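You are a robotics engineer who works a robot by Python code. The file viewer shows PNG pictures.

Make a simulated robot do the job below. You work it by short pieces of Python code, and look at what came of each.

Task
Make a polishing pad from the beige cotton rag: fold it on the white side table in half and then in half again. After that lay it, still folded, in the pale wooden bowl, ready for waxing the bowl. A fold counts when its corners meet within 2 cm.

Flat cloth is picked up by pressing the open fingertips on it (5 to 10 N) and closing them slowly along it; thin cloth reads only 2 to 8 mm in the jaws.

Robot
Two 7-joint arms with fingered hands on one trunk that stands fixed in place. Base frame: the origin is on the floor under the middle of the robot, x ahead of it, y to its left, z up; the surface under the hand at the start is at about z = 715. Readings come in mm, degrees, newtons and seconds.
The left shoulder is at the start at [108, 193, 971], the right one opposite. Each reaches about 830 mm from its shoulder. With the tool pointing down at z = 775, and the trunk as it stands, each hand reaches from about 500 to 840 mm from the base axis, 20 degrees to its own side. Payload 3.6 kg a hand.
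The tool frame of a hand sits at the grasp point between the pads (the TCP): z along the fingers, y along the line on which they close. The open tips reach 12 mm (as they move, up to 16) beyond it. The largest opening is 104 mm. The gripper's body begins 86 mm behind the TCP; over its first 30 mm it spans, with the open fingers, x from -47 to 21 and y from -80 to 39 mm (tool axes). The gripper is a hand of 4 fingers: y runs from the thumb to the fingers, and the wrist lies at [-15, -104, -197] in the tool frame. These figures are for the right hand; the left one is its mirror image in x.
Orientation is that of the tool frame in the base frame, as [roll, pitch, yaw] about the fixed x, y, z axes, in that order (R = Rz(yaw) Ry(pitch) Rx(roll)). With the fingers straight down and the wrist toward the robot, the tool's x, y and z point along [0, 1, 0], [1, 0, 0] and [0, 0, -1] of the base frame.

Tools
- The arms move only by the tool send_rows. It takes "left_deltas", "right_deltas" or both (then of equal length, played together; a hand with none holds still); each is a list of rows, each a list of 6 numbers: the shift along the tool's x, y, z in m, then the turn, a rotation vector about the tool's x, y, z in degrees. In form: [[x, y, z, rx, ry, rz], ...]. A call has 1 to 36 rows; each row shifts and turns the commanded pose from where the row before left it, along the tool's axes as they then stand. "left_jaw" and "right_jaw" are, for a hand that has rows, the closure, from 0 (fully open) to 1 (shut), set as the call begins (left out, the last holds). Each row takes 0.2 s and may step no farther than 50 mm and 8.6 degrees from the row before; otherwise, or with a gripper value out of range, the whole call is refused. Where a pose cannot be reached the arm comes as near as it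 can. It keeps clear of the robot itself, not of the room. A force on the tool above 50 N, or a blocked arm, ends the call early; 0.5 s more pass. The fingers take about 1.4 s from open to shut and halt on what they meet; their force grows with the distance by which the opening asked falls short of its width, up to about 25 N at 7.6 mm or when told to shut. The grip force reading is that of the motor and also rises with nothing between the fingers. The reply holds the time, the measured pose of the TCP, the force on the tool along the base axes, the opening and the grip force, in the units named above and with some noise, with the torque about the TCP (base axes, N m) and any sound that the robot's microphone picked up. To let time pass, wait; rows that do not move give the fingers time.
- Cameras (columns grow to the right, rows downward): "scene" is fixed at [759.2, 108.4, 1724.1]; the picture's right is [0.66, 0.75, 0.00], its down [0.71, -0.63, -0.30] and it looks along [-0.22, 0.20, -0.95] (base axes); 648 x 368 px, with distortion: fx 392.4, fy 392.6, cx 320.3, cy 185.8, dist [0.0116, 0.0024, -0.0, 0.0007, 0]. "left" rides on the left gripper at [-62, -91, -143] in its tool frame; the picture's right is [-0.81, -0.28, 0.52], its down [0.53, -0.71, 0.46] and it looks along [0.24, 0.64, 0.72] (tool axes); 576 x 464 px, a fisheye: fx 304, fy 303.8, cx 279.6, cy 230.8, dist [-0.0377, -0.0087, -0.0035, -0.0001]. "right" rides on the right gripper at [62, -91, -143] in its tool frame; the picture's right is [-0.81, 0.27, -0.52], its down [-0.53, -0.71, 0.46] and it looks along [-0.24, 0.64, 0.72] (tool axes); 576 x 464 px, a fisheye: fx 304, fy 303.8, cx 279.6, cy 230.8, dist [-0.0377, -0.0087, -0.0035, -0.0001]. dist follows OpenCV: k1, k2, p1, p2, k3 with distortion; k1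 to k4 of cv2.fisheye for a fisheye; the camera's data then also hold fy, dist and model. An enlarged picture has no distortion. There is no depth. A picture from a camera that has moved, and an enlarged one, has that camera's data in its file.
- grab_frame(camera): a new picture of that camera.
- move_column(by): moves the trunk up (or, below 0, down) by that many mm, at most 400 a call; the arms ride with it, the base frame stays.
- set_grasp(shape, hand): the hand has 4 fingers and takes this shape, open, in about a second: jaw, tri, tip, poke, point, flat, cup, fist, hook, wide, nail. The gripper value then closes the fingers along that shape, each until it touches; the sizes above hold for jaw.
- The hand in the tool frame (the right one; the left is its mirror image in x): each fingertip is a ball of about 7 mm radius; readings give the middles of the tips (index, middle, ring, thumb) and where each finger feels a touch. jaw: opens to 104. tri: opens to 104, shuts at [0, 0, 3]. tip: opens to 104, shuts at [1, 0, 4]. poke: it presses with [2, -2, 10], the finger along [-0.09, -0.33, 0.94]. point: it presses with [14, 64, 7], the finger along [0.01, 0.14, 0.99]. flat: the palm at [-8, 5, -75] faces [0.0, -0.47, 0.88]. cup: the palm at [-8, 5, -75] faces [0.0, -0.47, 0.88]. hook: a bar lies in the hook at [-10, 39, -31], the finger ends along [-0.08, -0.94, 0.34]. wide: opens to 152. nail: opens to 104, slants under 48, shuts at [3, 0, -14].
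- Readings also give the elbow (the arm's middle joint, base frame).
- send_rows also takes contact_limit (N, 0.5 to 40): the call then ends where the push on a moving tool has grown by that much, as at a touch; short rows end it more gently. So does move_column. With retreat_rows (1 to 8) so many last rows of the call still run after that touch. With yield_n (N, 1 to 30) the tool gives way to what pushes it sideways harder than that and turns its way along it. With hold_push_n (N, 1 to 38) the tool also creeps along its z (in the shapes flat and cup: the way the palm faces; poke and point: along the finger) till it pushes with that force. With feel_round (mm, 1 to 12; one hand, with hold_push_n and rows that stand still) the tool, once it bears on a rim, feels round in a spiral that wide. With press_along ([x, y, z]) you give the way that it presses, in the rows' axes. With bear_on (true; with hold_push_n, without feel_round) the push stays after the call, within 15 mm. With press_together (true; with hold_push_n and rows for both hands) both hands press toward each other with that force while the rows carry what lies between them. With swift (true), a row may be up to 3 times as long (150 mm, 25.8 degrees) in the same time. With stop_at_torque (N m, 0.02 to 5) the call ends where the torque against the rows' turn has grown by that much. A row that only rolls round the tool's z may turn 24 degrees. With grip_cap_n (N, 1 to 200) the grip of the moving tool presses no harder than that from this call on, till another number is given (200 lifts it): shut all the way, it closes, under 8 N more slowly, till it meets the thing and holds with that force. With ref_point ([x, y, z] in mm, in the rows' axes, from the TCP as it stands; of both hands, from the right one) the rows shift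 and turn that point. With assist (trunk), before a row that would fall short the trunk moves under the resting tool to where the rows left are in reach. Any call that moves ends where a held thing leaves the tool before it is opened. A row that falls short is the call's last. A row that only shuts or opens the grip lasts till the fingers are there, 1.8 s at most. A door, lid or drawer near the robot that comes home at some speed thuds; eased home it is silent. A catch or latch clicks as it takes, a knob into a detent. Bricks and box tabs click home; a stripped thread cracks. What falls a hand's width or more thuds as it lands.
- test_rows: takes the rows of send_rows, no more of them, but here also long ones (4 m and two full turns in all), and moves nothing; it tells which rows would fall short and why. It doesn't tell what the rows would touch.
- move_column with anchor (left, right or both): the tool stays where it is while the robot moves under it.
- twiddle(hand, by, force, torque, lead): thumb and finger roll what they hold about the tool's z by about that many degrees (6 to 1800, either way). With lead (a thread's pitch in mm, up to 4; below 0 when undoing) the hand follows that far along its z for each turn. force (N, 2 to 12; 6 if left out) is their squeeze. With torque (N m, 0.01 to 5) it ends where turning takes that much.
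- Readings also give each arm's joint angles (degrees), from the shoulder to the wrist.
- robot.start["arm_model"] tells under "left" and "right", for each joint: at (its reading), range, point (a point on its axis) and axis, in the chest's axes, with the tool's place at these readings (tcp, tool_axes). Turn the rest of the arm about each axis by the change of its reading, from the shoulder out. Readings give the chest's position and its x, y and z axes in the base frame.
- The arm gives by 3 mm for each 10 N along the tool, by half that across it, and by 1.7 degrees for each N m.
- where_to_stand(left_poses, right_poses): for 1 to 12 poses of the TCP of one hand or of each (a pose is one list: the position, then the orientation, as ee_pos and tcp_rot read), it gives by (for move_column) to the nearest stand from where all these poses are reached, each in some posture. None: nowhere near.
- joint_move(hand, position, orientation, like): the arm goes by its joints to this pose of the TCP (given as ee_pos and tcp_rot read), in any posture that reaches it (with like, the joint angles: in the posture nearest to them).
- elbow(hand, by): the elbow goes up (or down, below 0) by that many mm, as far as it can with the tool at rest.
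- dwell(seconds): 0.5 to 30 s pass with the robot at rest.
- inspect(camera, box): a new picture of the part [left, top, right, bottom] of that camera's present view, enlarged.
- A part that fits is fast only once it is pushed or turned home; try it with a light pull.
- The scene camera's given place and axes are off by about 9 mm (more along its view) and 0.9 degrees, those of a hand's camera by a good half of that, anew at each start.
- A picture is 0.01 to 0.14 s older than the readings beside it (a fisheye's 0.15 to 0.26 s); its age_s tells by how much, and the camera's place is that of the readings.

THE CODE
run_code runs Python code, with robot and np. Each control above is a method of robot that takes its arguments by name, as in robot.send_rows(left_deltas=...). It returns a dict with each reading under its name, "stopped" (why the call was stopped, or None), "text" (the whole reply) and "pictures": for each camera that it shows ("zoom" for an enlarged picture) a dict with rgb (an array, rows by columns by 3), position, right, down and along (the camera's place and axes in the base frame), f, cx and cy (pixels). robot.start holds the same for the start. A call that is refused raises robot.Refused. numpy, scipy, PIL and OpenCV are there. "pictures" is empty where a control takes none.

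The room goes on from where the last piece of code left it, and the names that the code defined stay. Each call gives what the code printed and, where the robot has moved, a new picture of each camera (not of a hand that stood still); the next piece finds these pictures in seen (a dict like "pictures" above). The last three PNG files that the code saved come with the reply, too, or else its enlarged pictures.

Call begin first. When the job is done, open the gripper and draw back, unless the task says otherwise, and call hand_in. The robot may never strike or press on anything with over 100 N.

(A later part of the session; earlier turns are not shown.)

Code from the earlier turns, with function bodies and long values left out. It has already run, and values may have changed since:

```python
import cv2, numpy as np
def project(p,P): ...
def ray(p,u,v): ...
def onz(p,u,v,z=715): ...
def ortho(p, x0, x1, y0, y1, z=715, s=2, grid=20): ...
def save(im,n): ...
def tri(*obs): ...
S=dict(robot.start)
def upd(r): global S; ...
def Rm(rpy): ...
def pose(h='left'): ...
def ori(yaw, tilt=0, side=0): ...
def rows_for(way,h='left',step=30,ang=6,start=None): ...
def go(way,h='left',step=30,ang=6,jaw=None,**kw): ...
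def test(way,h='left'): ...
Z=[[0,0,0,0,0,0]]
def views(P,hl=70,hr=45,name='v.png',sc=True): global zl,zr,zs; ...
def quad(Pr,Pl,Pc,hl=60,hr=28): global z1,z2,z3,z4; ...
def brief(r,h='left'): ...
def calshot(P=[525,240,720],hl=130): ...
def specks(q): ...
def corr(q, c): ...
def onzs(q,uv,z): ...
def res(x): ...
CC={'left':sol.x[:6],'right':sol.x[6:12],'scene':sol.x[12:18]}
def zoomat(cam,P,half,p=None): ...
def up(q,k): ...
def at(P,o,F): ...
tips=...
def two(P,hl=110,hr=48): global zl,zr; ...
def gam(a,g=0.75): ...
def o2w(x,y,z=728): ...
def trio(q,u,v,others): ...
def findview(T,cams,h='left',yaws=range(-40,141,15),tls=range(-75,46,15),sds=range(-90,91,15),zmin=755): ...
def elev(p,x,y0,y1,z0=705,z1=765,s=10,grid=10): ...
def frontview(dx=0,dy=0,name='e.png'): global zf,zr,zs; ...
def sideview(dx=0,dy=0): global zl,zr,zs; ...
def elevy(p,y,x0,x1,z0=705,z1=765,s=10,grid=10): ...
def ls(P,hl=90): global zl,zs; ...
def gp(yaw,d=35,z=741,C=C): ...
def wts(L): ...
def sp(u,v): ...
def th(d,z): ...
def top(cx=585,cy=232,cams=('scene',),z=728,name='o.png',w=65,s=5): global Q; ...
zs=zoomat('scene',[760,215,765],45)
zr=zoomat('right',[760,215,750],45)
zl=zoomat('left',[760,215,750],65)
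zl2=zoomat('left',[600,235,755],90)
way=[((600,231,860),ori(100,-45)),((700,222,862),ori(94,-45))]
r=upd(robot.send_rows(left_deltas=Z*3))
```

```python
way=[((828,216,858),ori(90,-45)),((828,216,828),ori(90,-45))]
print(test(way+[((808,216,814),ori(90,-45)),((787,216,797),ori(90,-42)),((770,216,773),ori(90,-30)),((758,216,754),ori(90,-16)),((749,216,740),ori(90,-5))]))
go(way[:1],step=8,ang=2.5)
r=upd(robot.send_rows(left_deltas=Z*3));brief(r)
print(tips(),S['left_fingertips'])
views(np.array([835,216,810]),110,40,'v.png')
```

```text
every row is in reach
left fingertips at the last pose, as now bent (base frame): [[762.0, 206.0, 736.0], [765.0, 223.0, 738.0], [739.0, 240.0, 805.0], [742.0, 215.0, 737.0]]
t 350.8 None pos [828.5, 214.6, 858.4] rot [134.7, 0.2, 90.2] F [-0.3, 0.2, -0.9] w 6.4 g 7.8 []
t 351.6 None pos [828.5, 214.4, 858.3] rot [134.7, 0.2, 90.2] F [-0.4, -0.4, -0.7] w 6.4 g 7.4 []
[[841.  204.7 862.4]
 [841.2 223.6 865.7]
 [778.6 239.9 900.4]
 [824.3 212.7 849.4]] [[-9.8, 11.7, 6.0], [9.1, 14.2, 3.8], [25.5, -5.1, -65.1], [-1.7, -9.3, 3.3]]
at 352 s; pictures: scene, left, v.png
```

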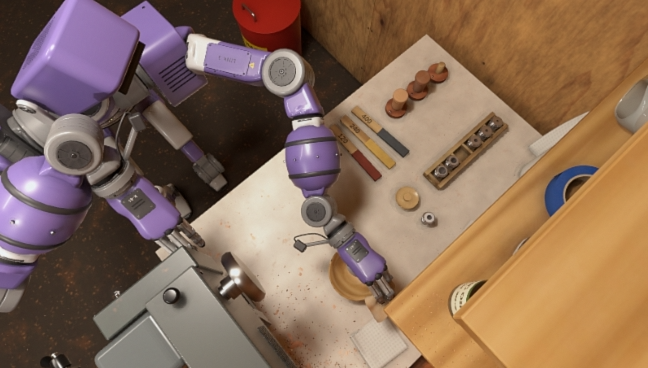

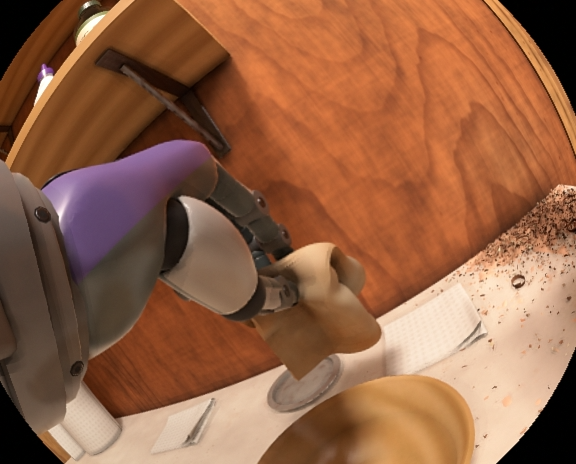

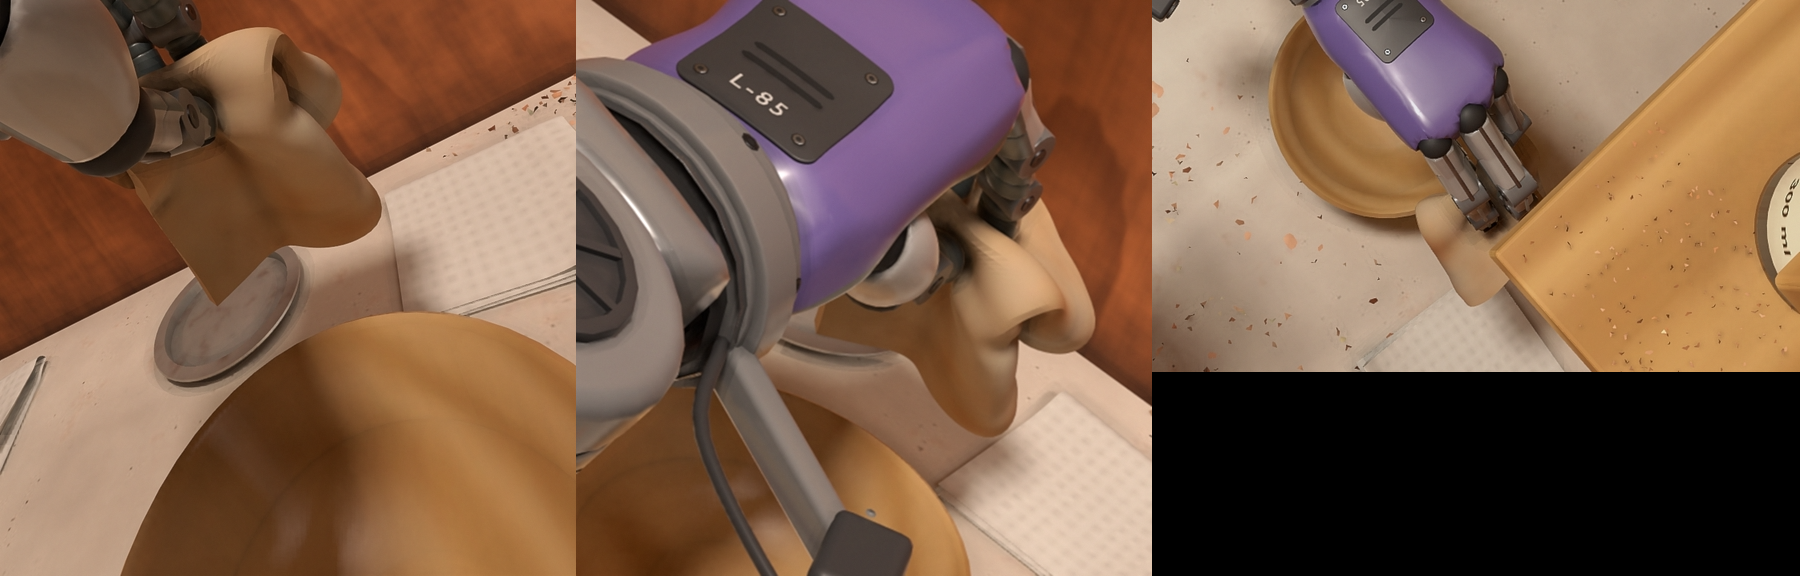

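```python
print('bottom corner',tri((zl,218,305),(zr,817-576,335)))
print('closed end',tri((zl,372,228),(zr,995-576,436)))
go([((830,216,828),ori(90,-45))],step=5,ang=2.5,contact_limit=3)
print(tips(),S['left_fingertips'])
views(np.array([835,216,785]),110,40,'v.png')
```

```text
bottom corner (array([827.5, 240.3, 791.4]), [1.7, 1.7])
closed end (array([872.7, 187.8, 762.9]), [4.4, 4.4])
t 353.4 None pos [829.8, 217.1, 828.7] rot [135.3, -0.1, 89.9] F [0.8, -0.6, -0.3] w 6.4 g 7.2 []
[[842.3 207.3 832.6]
 [842.6 226.2 836. ]
 [780.4 242.6 871.4]
 [825.5 215.4 819.8]] [[-9.8, 11.7, 6.0], [9.1, 14.2, 3.8], [25.5, -5.1, -65.1], [-1.7, -9.3, 3.3]]
at 354 s; pictures: scene, left, v.png
```

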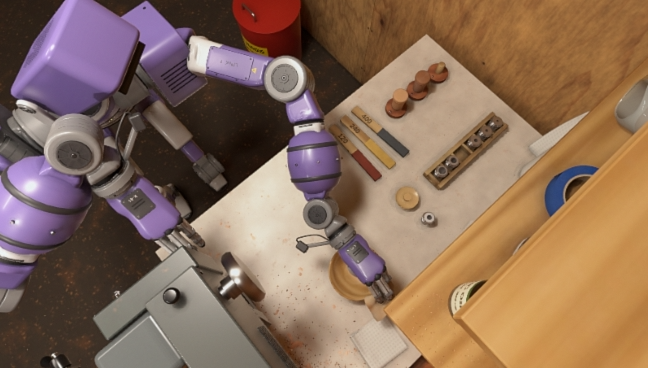

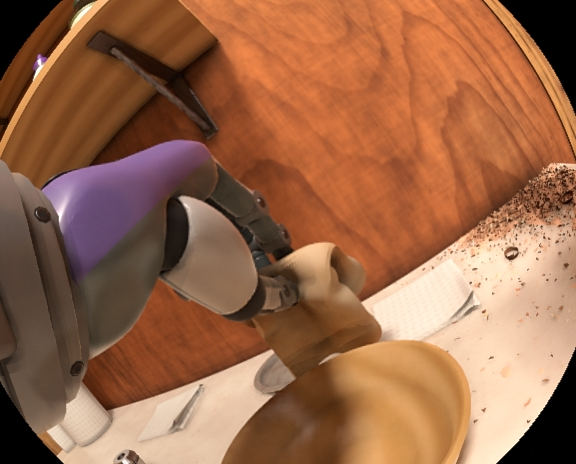

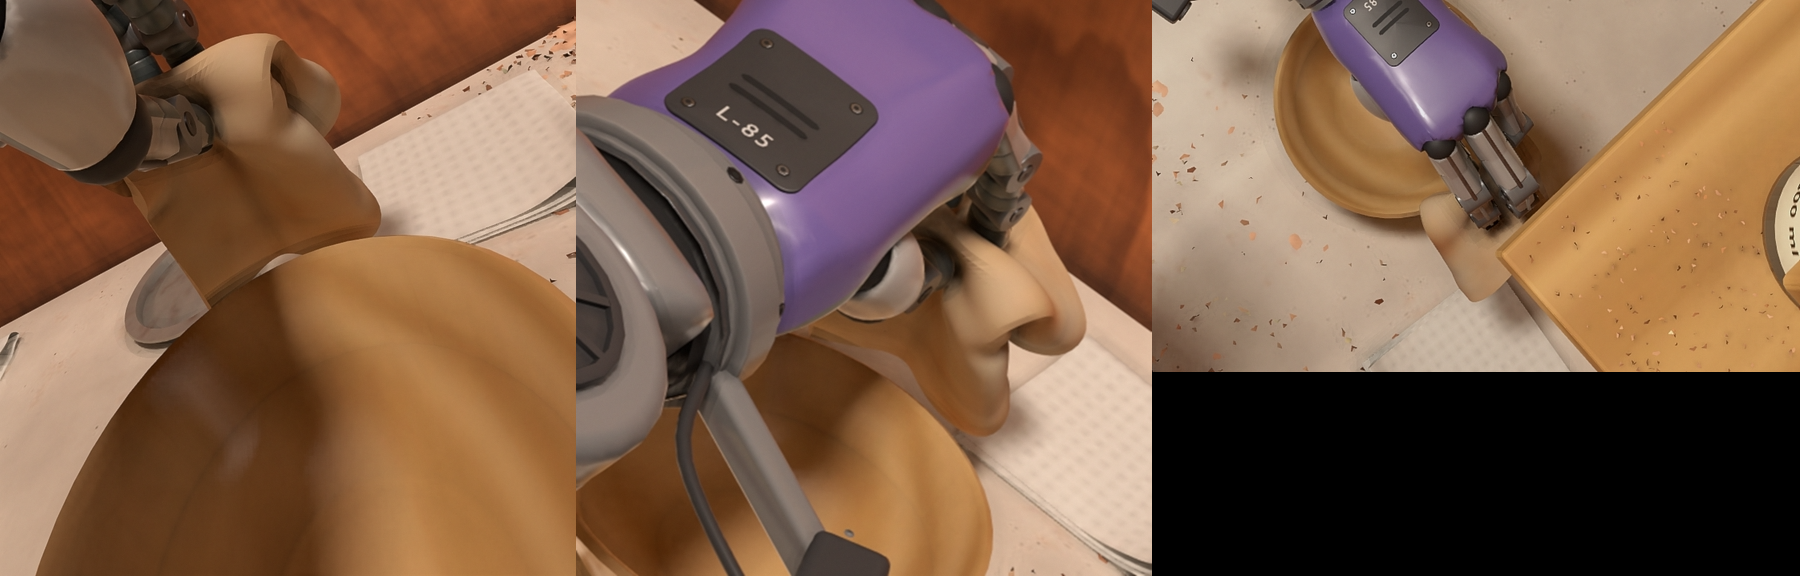

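```python
go([((827,216,816),ori(90,-45)),((808,216,803),ori(90,-43)),((792,216,789),ori(90,-38))],step=4,ang=2,contact_limit=3)
print(tips(),S['left_fingertips'])
views(np.array([810,216,775]),110,40,'v.png')
```

```text
t 357.6 None pos [792.0, 214.0, 789.4] rot [142.1, -0.1, 90.1] F [0.0, -1.1, -0.6] w 6.2 g 7.6 []
[[804.9 204.2 791.8]
 [805.3 222.2 795.5]
 [747.9 239.3 837.7]
 [786.7 212.3 781.1]] [[-9.8, 11.7, 6.0], [8.2, 14.2, 3.4], [25.5, -5.1, -65.1], [-1.7, -9.3, 3.3]]
at 358 s; pictures: scene, left, v.png
```

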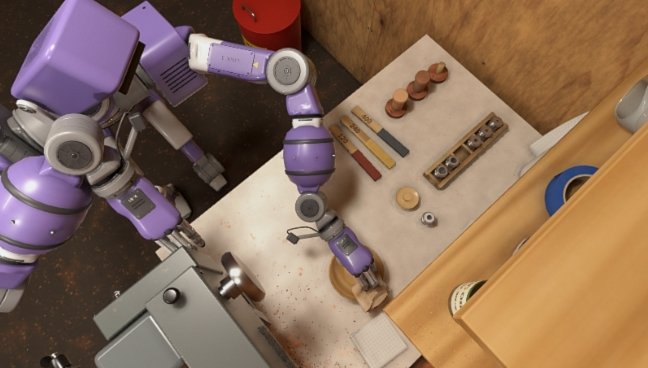

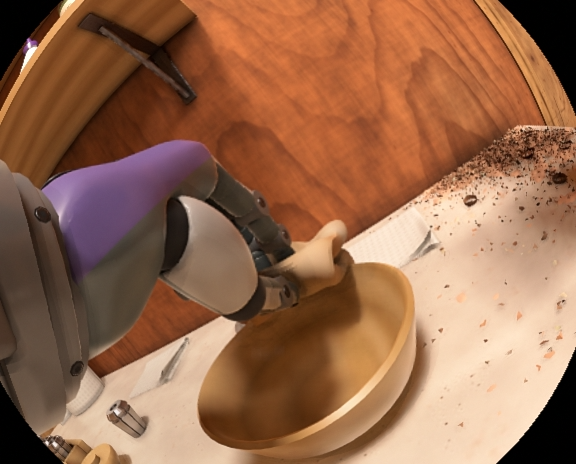

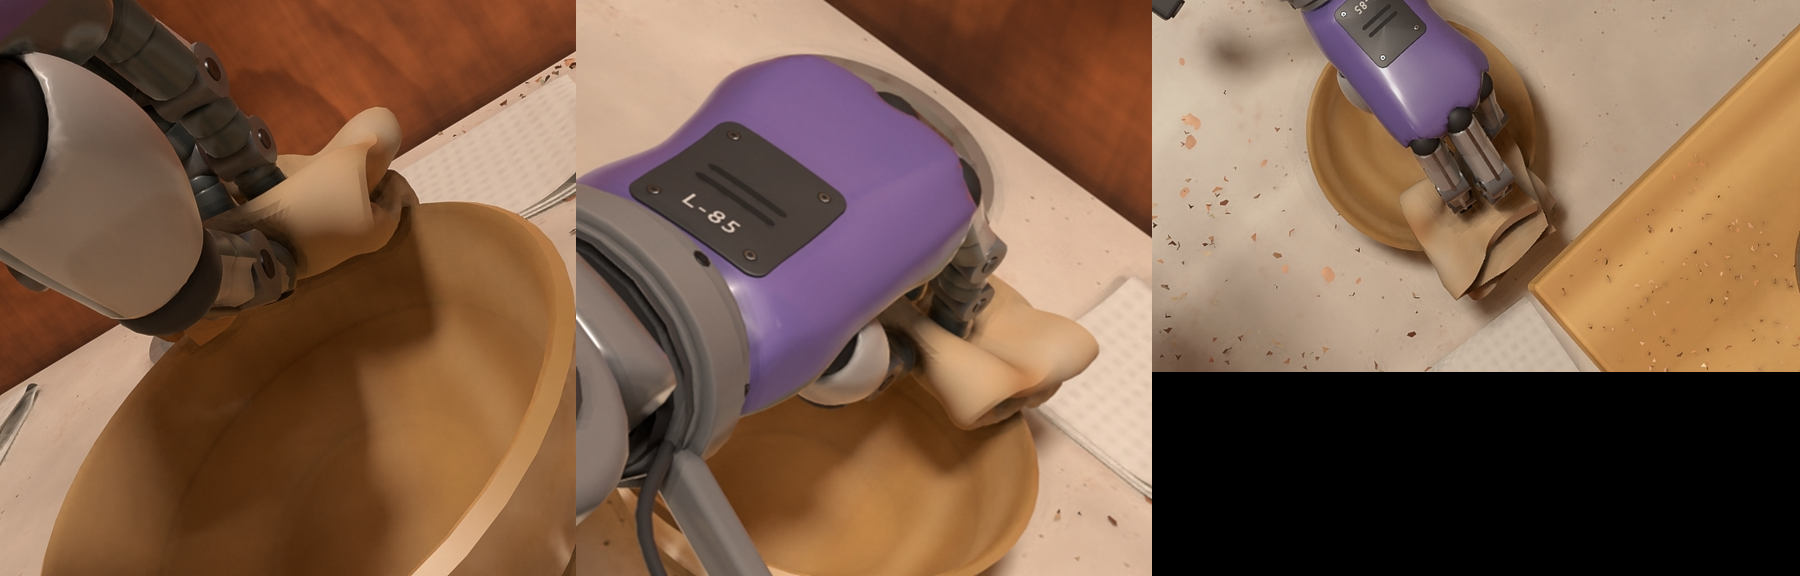

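```python
top(815,214,z=778,name='o0.png')
go([((772,216,778),ori(90,-30)),((758,216,762),ori(90,-17))],step=3.5,ang=2,contact_limit=3)
print(tips(),S['left_fingertips'])
views(np.array([770,216,760]),130,40,'v.png')
top(780,214,z=765,name='o.png')
```

```text
t 361.1 None pos [759.2, 218.0, 761.7] rot [162.9, -0.1, 89.8] F [-1.2, 1.6, 0.7] w 6.2 g 7.6 []
[[770.7 209.4 761. ]
 [772.6 227.5 763. ]
 [735.3 243.5 822.5]
 [750.9 217.8 756.8]] [[-8.6, 10.8, 4.0], [9.5, 13.2, 2.7], [25.5, -5.1, -65.1], [-0.2, -9.4, 2.2]]
at 361 s; pictures: scene, left, o0.png, v.png, o.png
```

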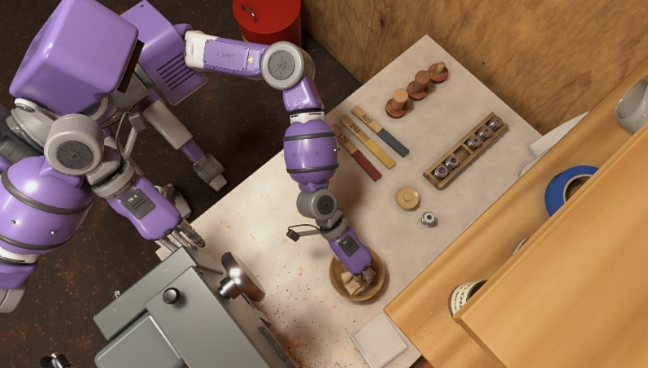

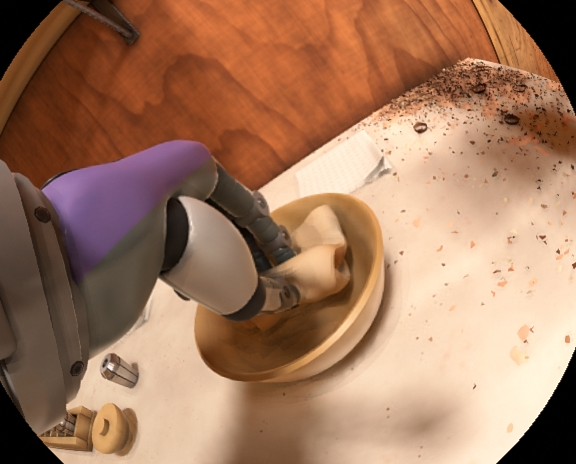

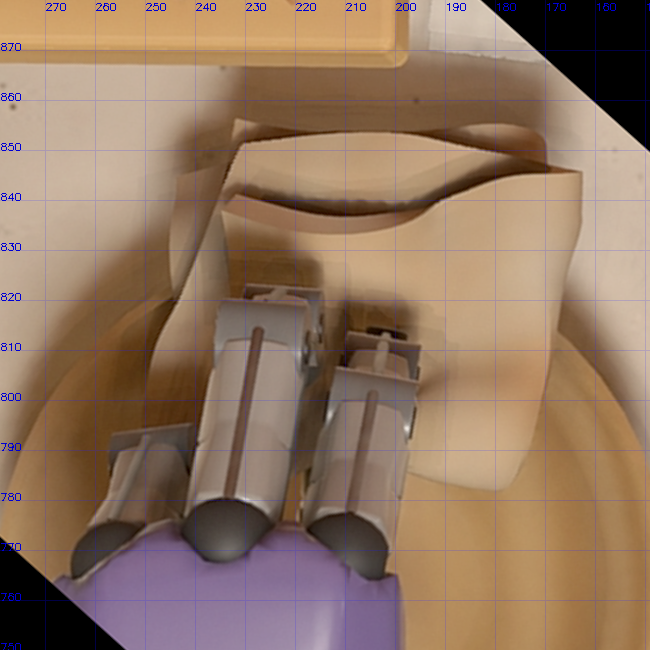

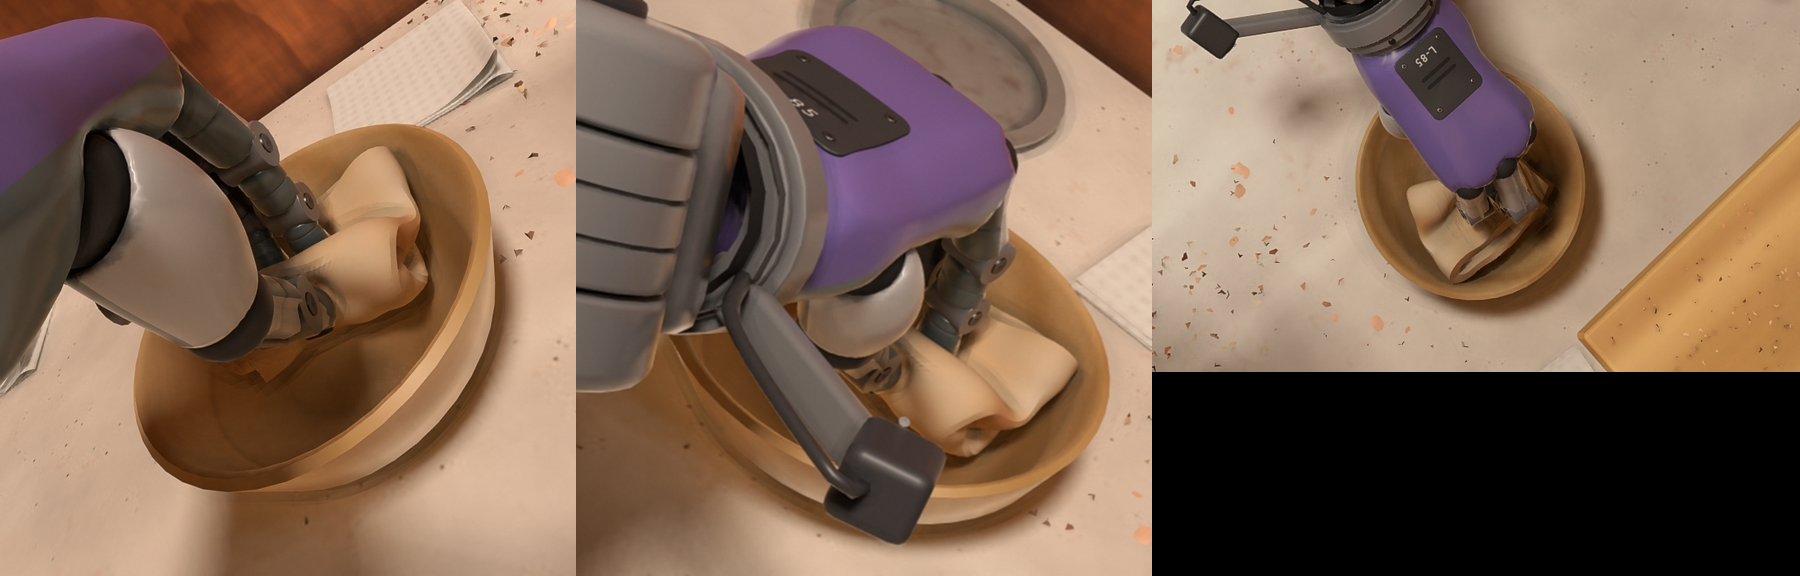

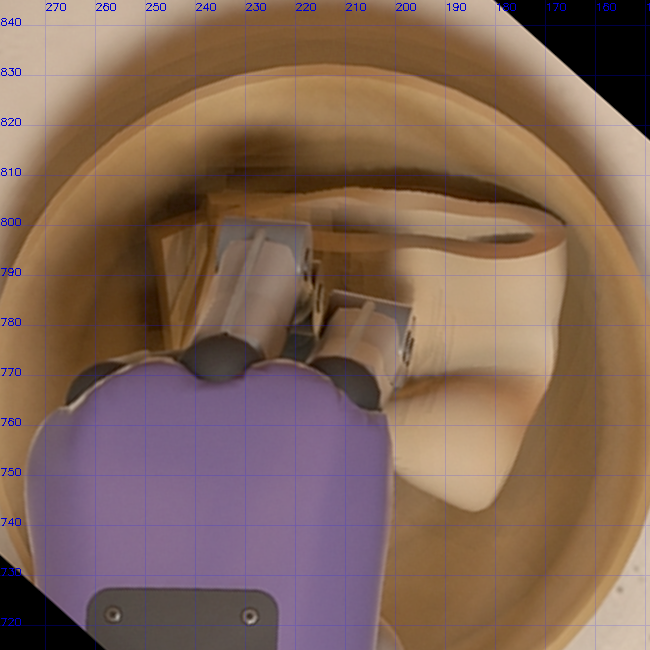

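```python
go([((753,219,752),ori(90,-9)),((748,220,743),ori(90,-4))],step=2.5,ang=1.8,contact_limit=3)
print(tips(),S['left_fingertips'])
views(np.array([760,216,755]),130,40,'v.png')
top(770,214,z=745,name='o.png')
```

```text
t 363.8 stopped in row 10 (left hand): the force on the tool changed by as much as was asked; the commanded pose now lies on the row's line, as far along as the tool got pos [749.1, 219.3, 746.8] rot [174.5, 0.1, 89.8] F [0.2, -1.1, 1.8] w 6.3 g 7.4 []
[[759.2 210.1 743.9]
 [762.5 228.8 745.4]
 [737.9 245.  811.1]
 [740.  219.1 743.7]] [[-9.2, 9.8, 3.9], [9.5, 13.2, 2.7], [25.5, -5.1, -65.1], [-0.2, -9.4, 2.2]]
at 364 s; pictures: scene, left, v.png, o.png
```

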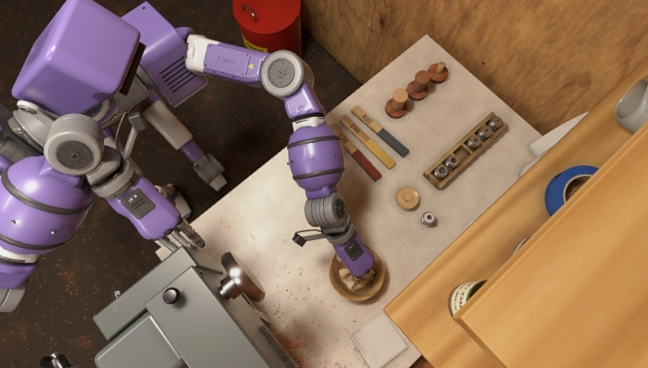

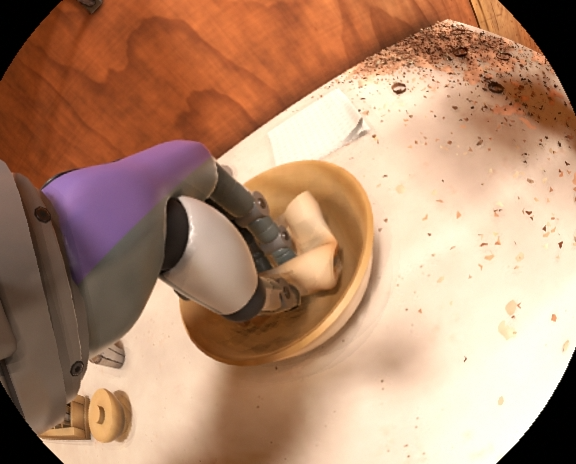

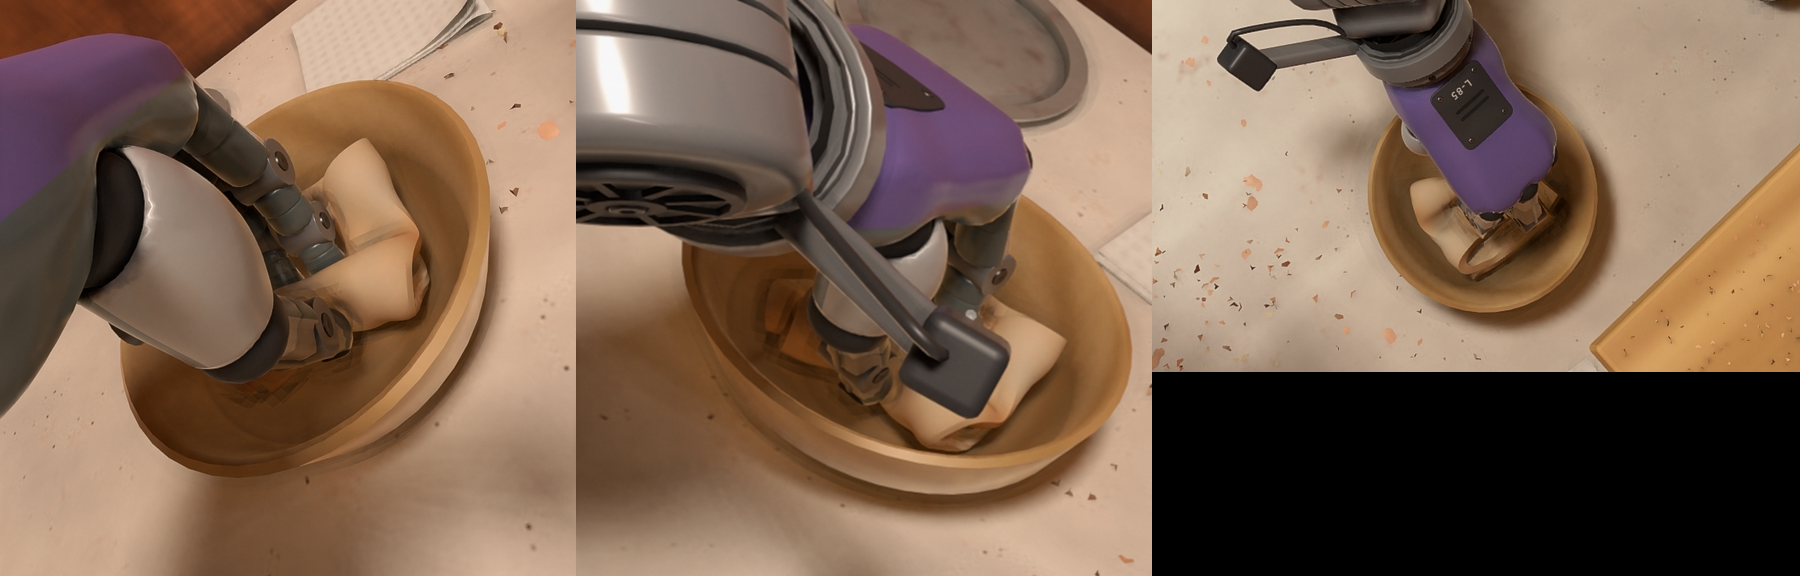

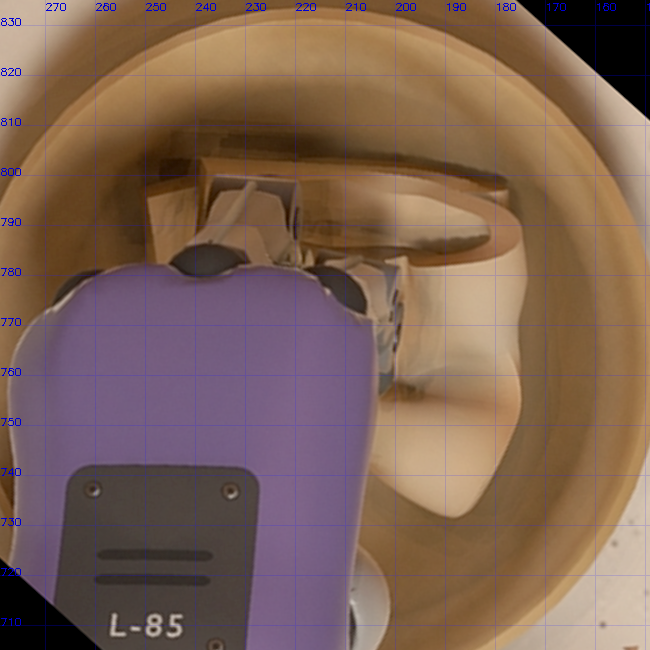

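```python
for j in (0.86,0.78):
    r=upd(robot.send_rows(left_deltas=Z*4,left_jaw=j));brief(r);print(tips())
views(np.array([760,216,755]),110,36,'v.png')
top(770,214,z=745,name='o.png')
```

```text
t 365.4 None pos [749.0, 219.4, 746.8] rot [174.6, 0.1, 89.8] F [-1.0, 0.3, 1.0] w 14.8 g 0.0 []
[[764.7 210.9 744.6]
 [763.8 228.1 743.6]
 [737.5 244.6 801.4]
 [732.8 219.8 741.7]]
t 366.9 None pos [749.3, 219.4, 746.9] rot [174.5, 0.1, 89.8] F [0.1, -1.3, 1.3] w 22.9 g 0.0 []
[[769.6 211.6 745.3]
 [768.3 228.4 744.5]
 [737.7 244.6 801.5]
 [730.2 219.8 742.7]]
at 367 s; pictures: scene, left, v.png, o.png
```

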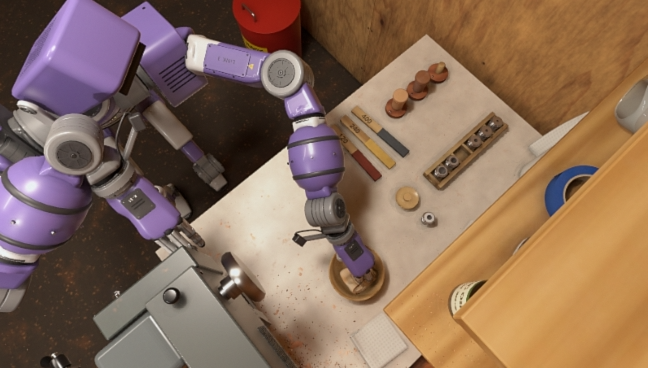

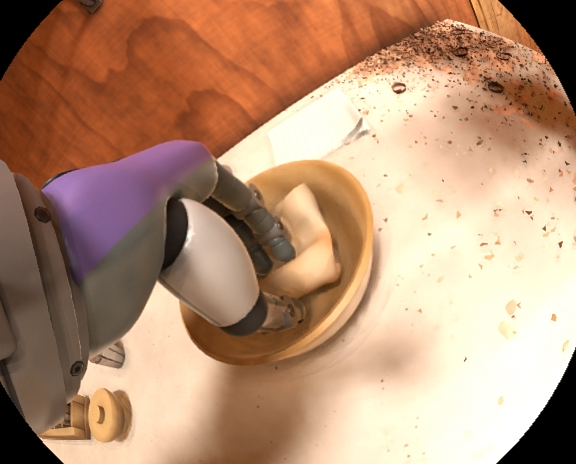

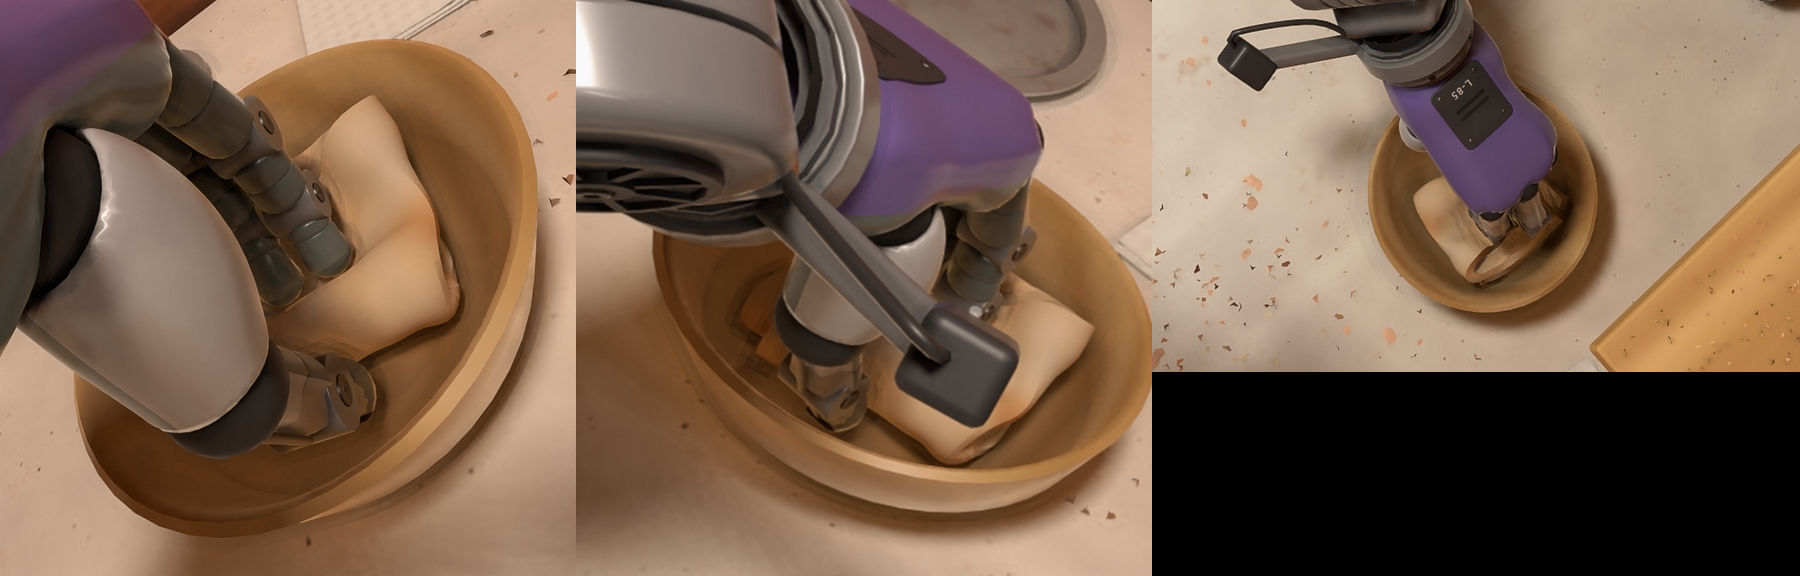

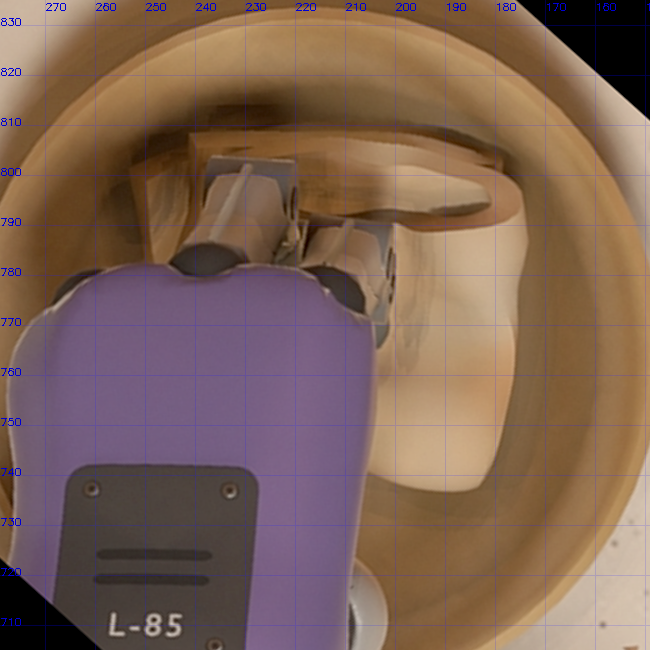

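```python
go([((748,220,765),ori(90,-5.5))],step=2.5,ang=1.8)
go([((745,220,800),ori(90,-8)),((690,222,830),ori(90,-25))],step=8,ang=3)
r=upd(robot.send_rows(left_deltas=Z*4));brief(r)
views(np.array([775,216,745]),60,30,'v.png')
top(770,214,z=742,name='o.png',w=55,s=8)
```

```text
t 368.9 None pos [747.6, 220.4, 762.5] rot [174.8, 0.1, 90.2] F [0.4, -0.6, -0.3] w 22.0 g 0.1 []
t 371.8 None pos [690.2, 221.9, 833.3] rot [155.3, 0.0, 90.2] F [0.5, 0.7, 0.1] w 22.0 g 0.1 []
t 372.7 None pos [690.4, 221.9, 833.2] rot [155.4, 0.0, 90.2] F [0.6, 0.4, -0.1] w 22.0 g 0.0 []
at 373 s; pictures: scene, left, v.png, o.png
```

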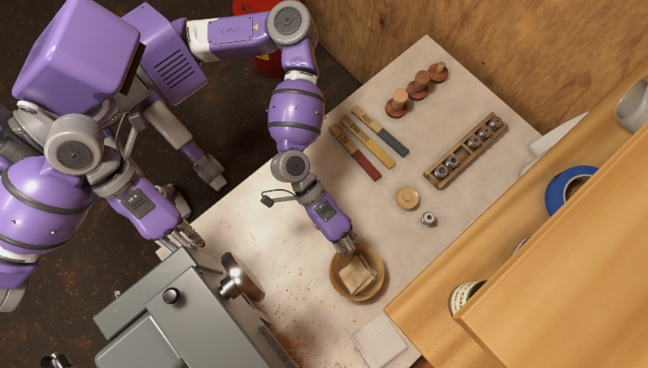

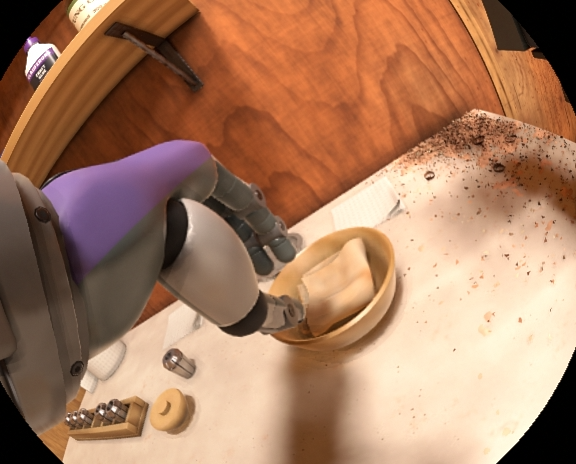

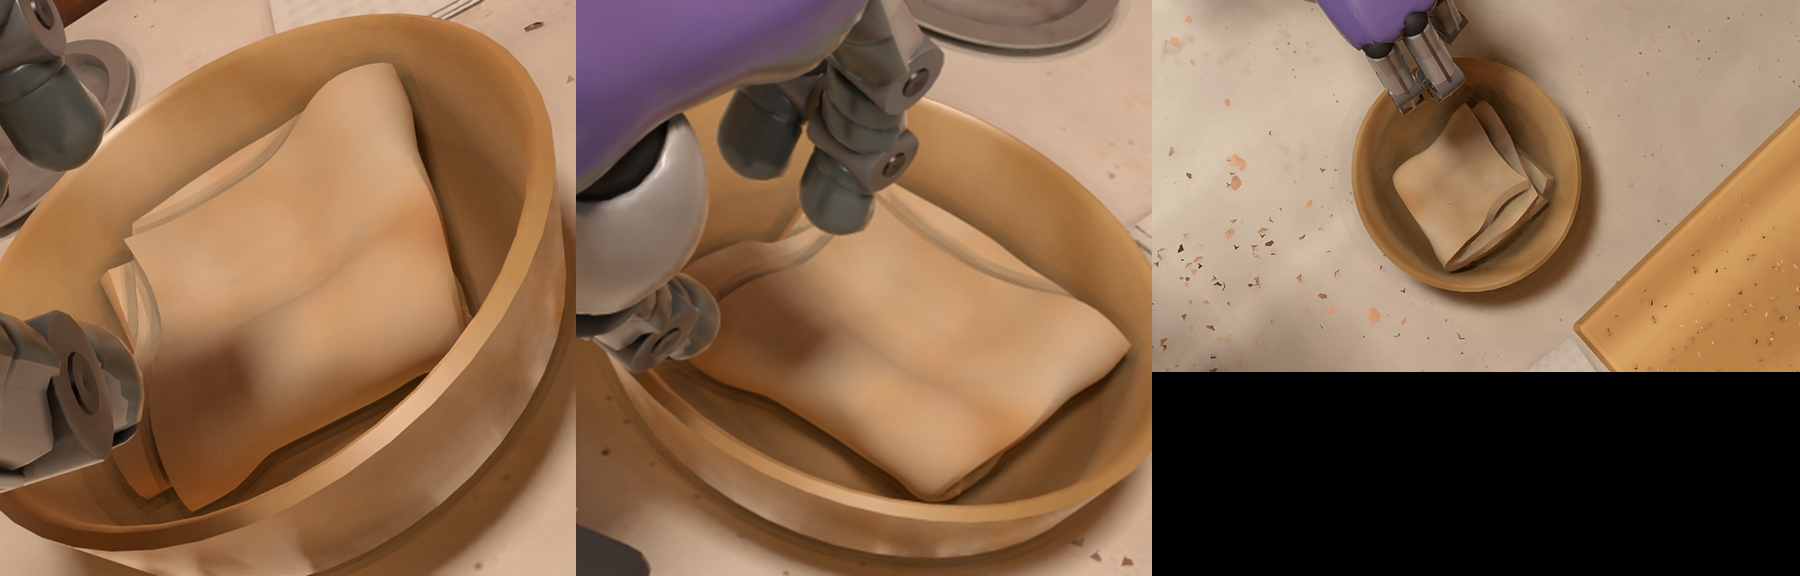

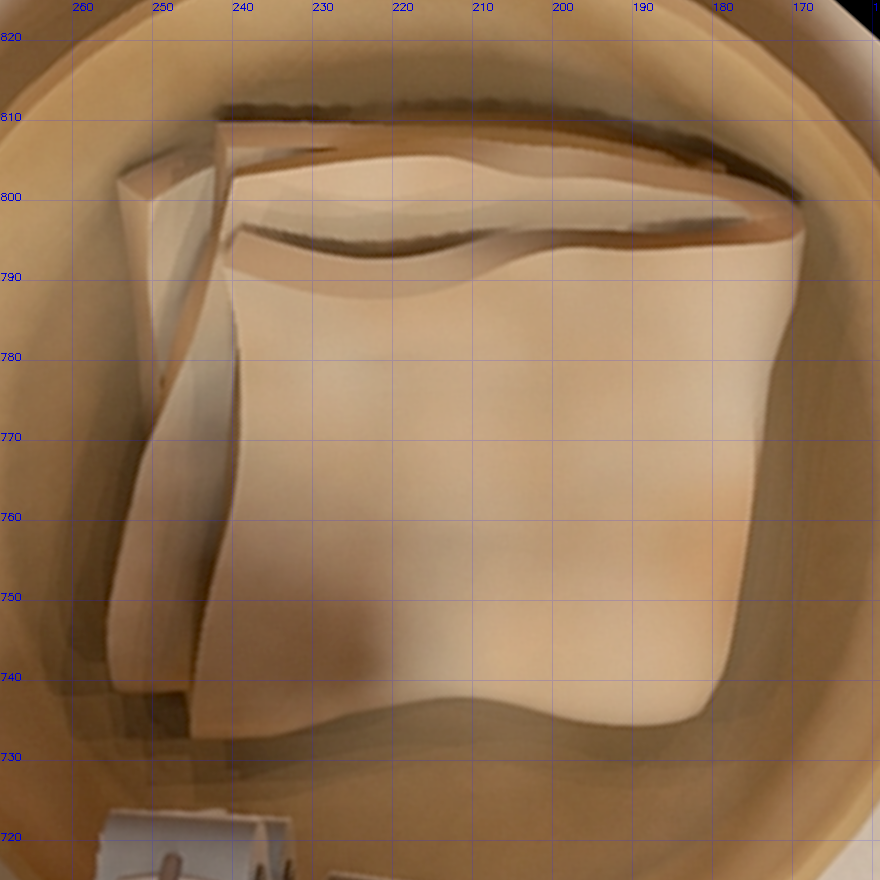

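```python
way=[((660,262,850),ori(90,-25))]
print(test(way)); go(way,step=12,ang=3)
r=upd(robot.dwell(seconds=3))
C=np.array([800,244,750.])
zl=zoomat('left',C,26);zr=zoomat('right',C,14);zs=zoomat('scene',C,16)
print(zl['rgb'].shape,zr['rgb'].shape,zs['rgb'].shape)
save(gam(zl['rgb']),'l.png');save(gam(zr['rgb']),'r.png');save(gam(zs['rgb']),'s.png')
```

```text
every row is in reach
left fingertips at the last pose, as now bent (base frame): [[679.0, 252.0, 852.0], [680.0, 270.0, 853.0], [631.0, 287.0, 895.0], [644.0, 262.0, 837.0]]
t 374.1 None pos [660.1, 262.7, 848.6] rot [154.5, 0.0, 89.4] F [0.1, -0.4, -0.1] w 22.0 g 0.1 []
(576, 576, 3) (576, 576, 3) (372, 648, 3)
at 377 s; pictures: scene, left, l.png, r.png, s.png
```

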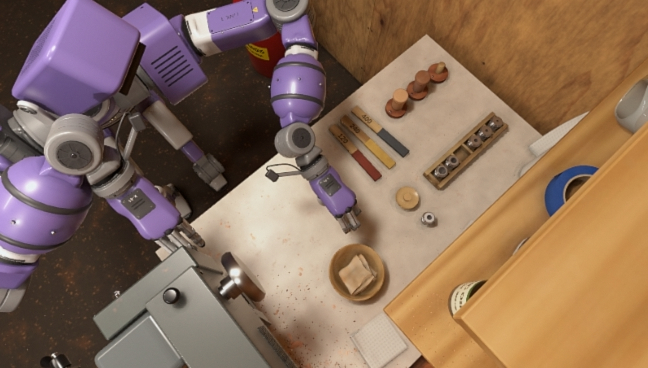

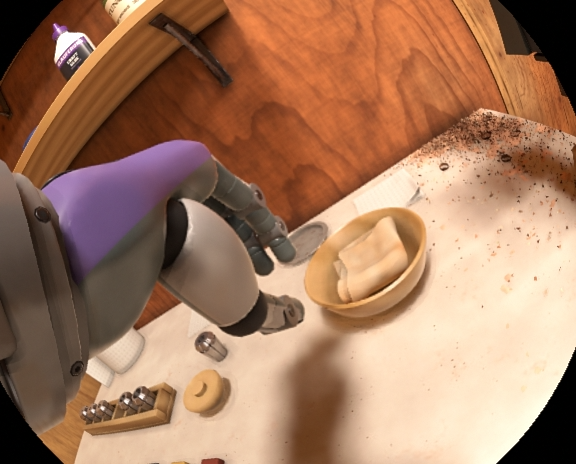

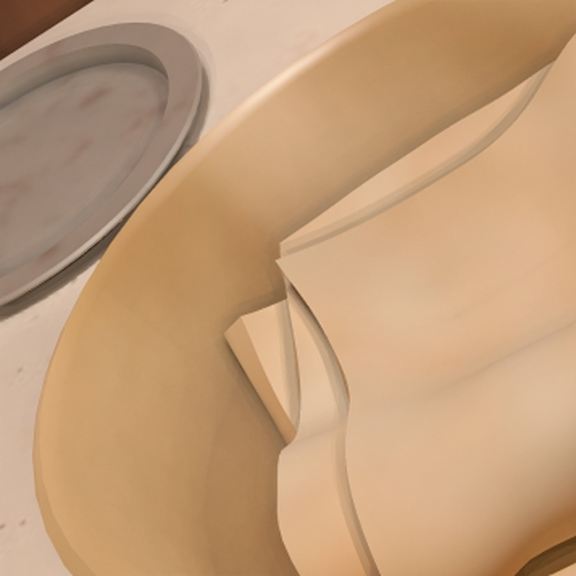

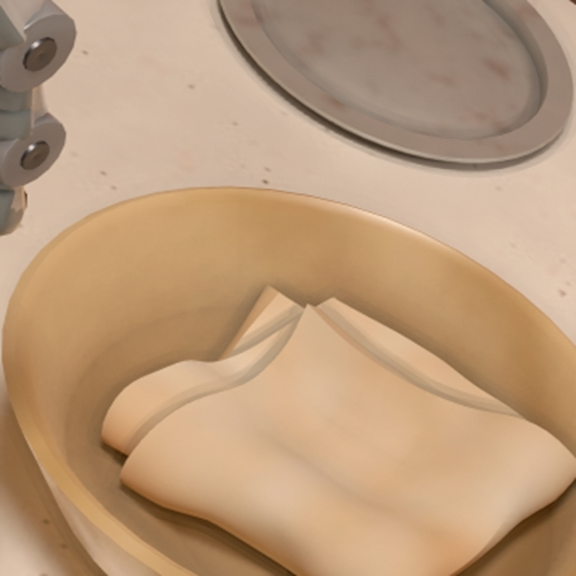

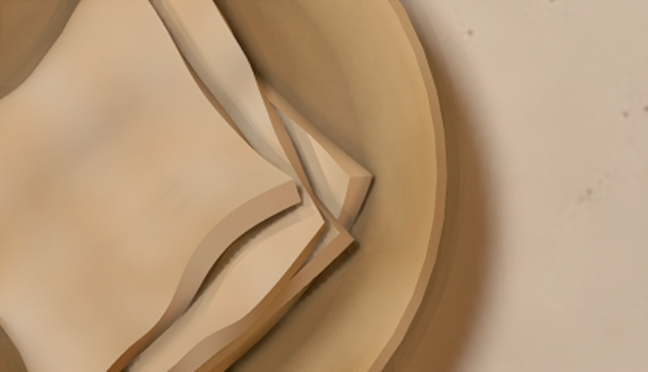

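```python
tp=tri((zl,276,260),(zr,308,305),(zs,294,181));print('top upper face',tp)
iu=tri((zl,281,242),(zr,332,297),(zs,323,222));print('inner up upper face',iu)
bu=tri((zl,241,316),(zr,277,292),(zs,351,177));print('bottom upper face',bu)
bl=tri((zl,224,334),(zr,268,286),(zs,374,177));print('bottom lower face',bl)
print('top lower',onz(zs,301,204,tp[0][2]-3))
for z in (742,746,750): print('inner low',z,onz(zs,339,232,z),onz(zs,355,241,z-4))
```

```text
top upper face (array([791.9, 239.6, 759.7]), [2.2, 1.2, 1.0])
inner up upper face (array([802.3, 238.8, 755.6]), [2.0, 1.0, 1.0])
bottom upper face (array([799.7, 250.5, 749.4]), [1.9, 1.1, 0.8])
bottom lower face (array([803.1, 254.8, 745.8]), [2.2, 1.3, 0.8])
top lower [796.35697309 236.82378938 756.7       ]
inner low 742 [806.49503913 240.8180295  742.        ] [810.31896421 242.61620553 738.        ]
inner low 746 [806.32771196 240.2583217  746.        ] [810.13706312 242.05156163 742.        ]
inner low 750 [806.1603848  239.69861391 750.        ] [809.95516203 241.48691774 746.        ]
at 377 s; pictures: none, as the robot has not moved
```

```python
way=[((590,275,900),ori(90,-12))]
print(test(way)); go(way,step=15,ang=3,jaw=0)
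r=upd(robot.dwell(seconds=8));brief(r)
top(765,214,z=748,name='o.png',w=75,s=6)
s0=robot.start['pictures']['scene']['rgb'];s1=robot.grab_frame(camera='scene')['pictures']['scene']['rgb']
save(np.vstack([cv2.resize(s0,None,fx=1.6,fy=1.6),cv2.resize(s1,None,fx=1.6,fy=1.6)]),'cmp.png')
```

```text
every row is in reach
left fingertips at the last pose, as now bent (base frame): [[609.0, 265.0, 900.0], [610.0, 283.0, 900.0], [572.0, 298.0, 953.0], [571.0, 273.0, 893.0]]
t 378.7 None pos [590.6, 273.0, 899.9] rot [168.2, -0.1, 90.0] F [-0.7, -0.1, 0.5] w 95.7 g 0.0 []
t 386.9 None pos [591.1, 273.0, 900.0] rot [168.2, -0.1, 90.0] F [0.4, 0.2, 0.6] w 95.7 g 0.1 []
at 389 s; pictures: scene, left, o.png, cmp.png
```

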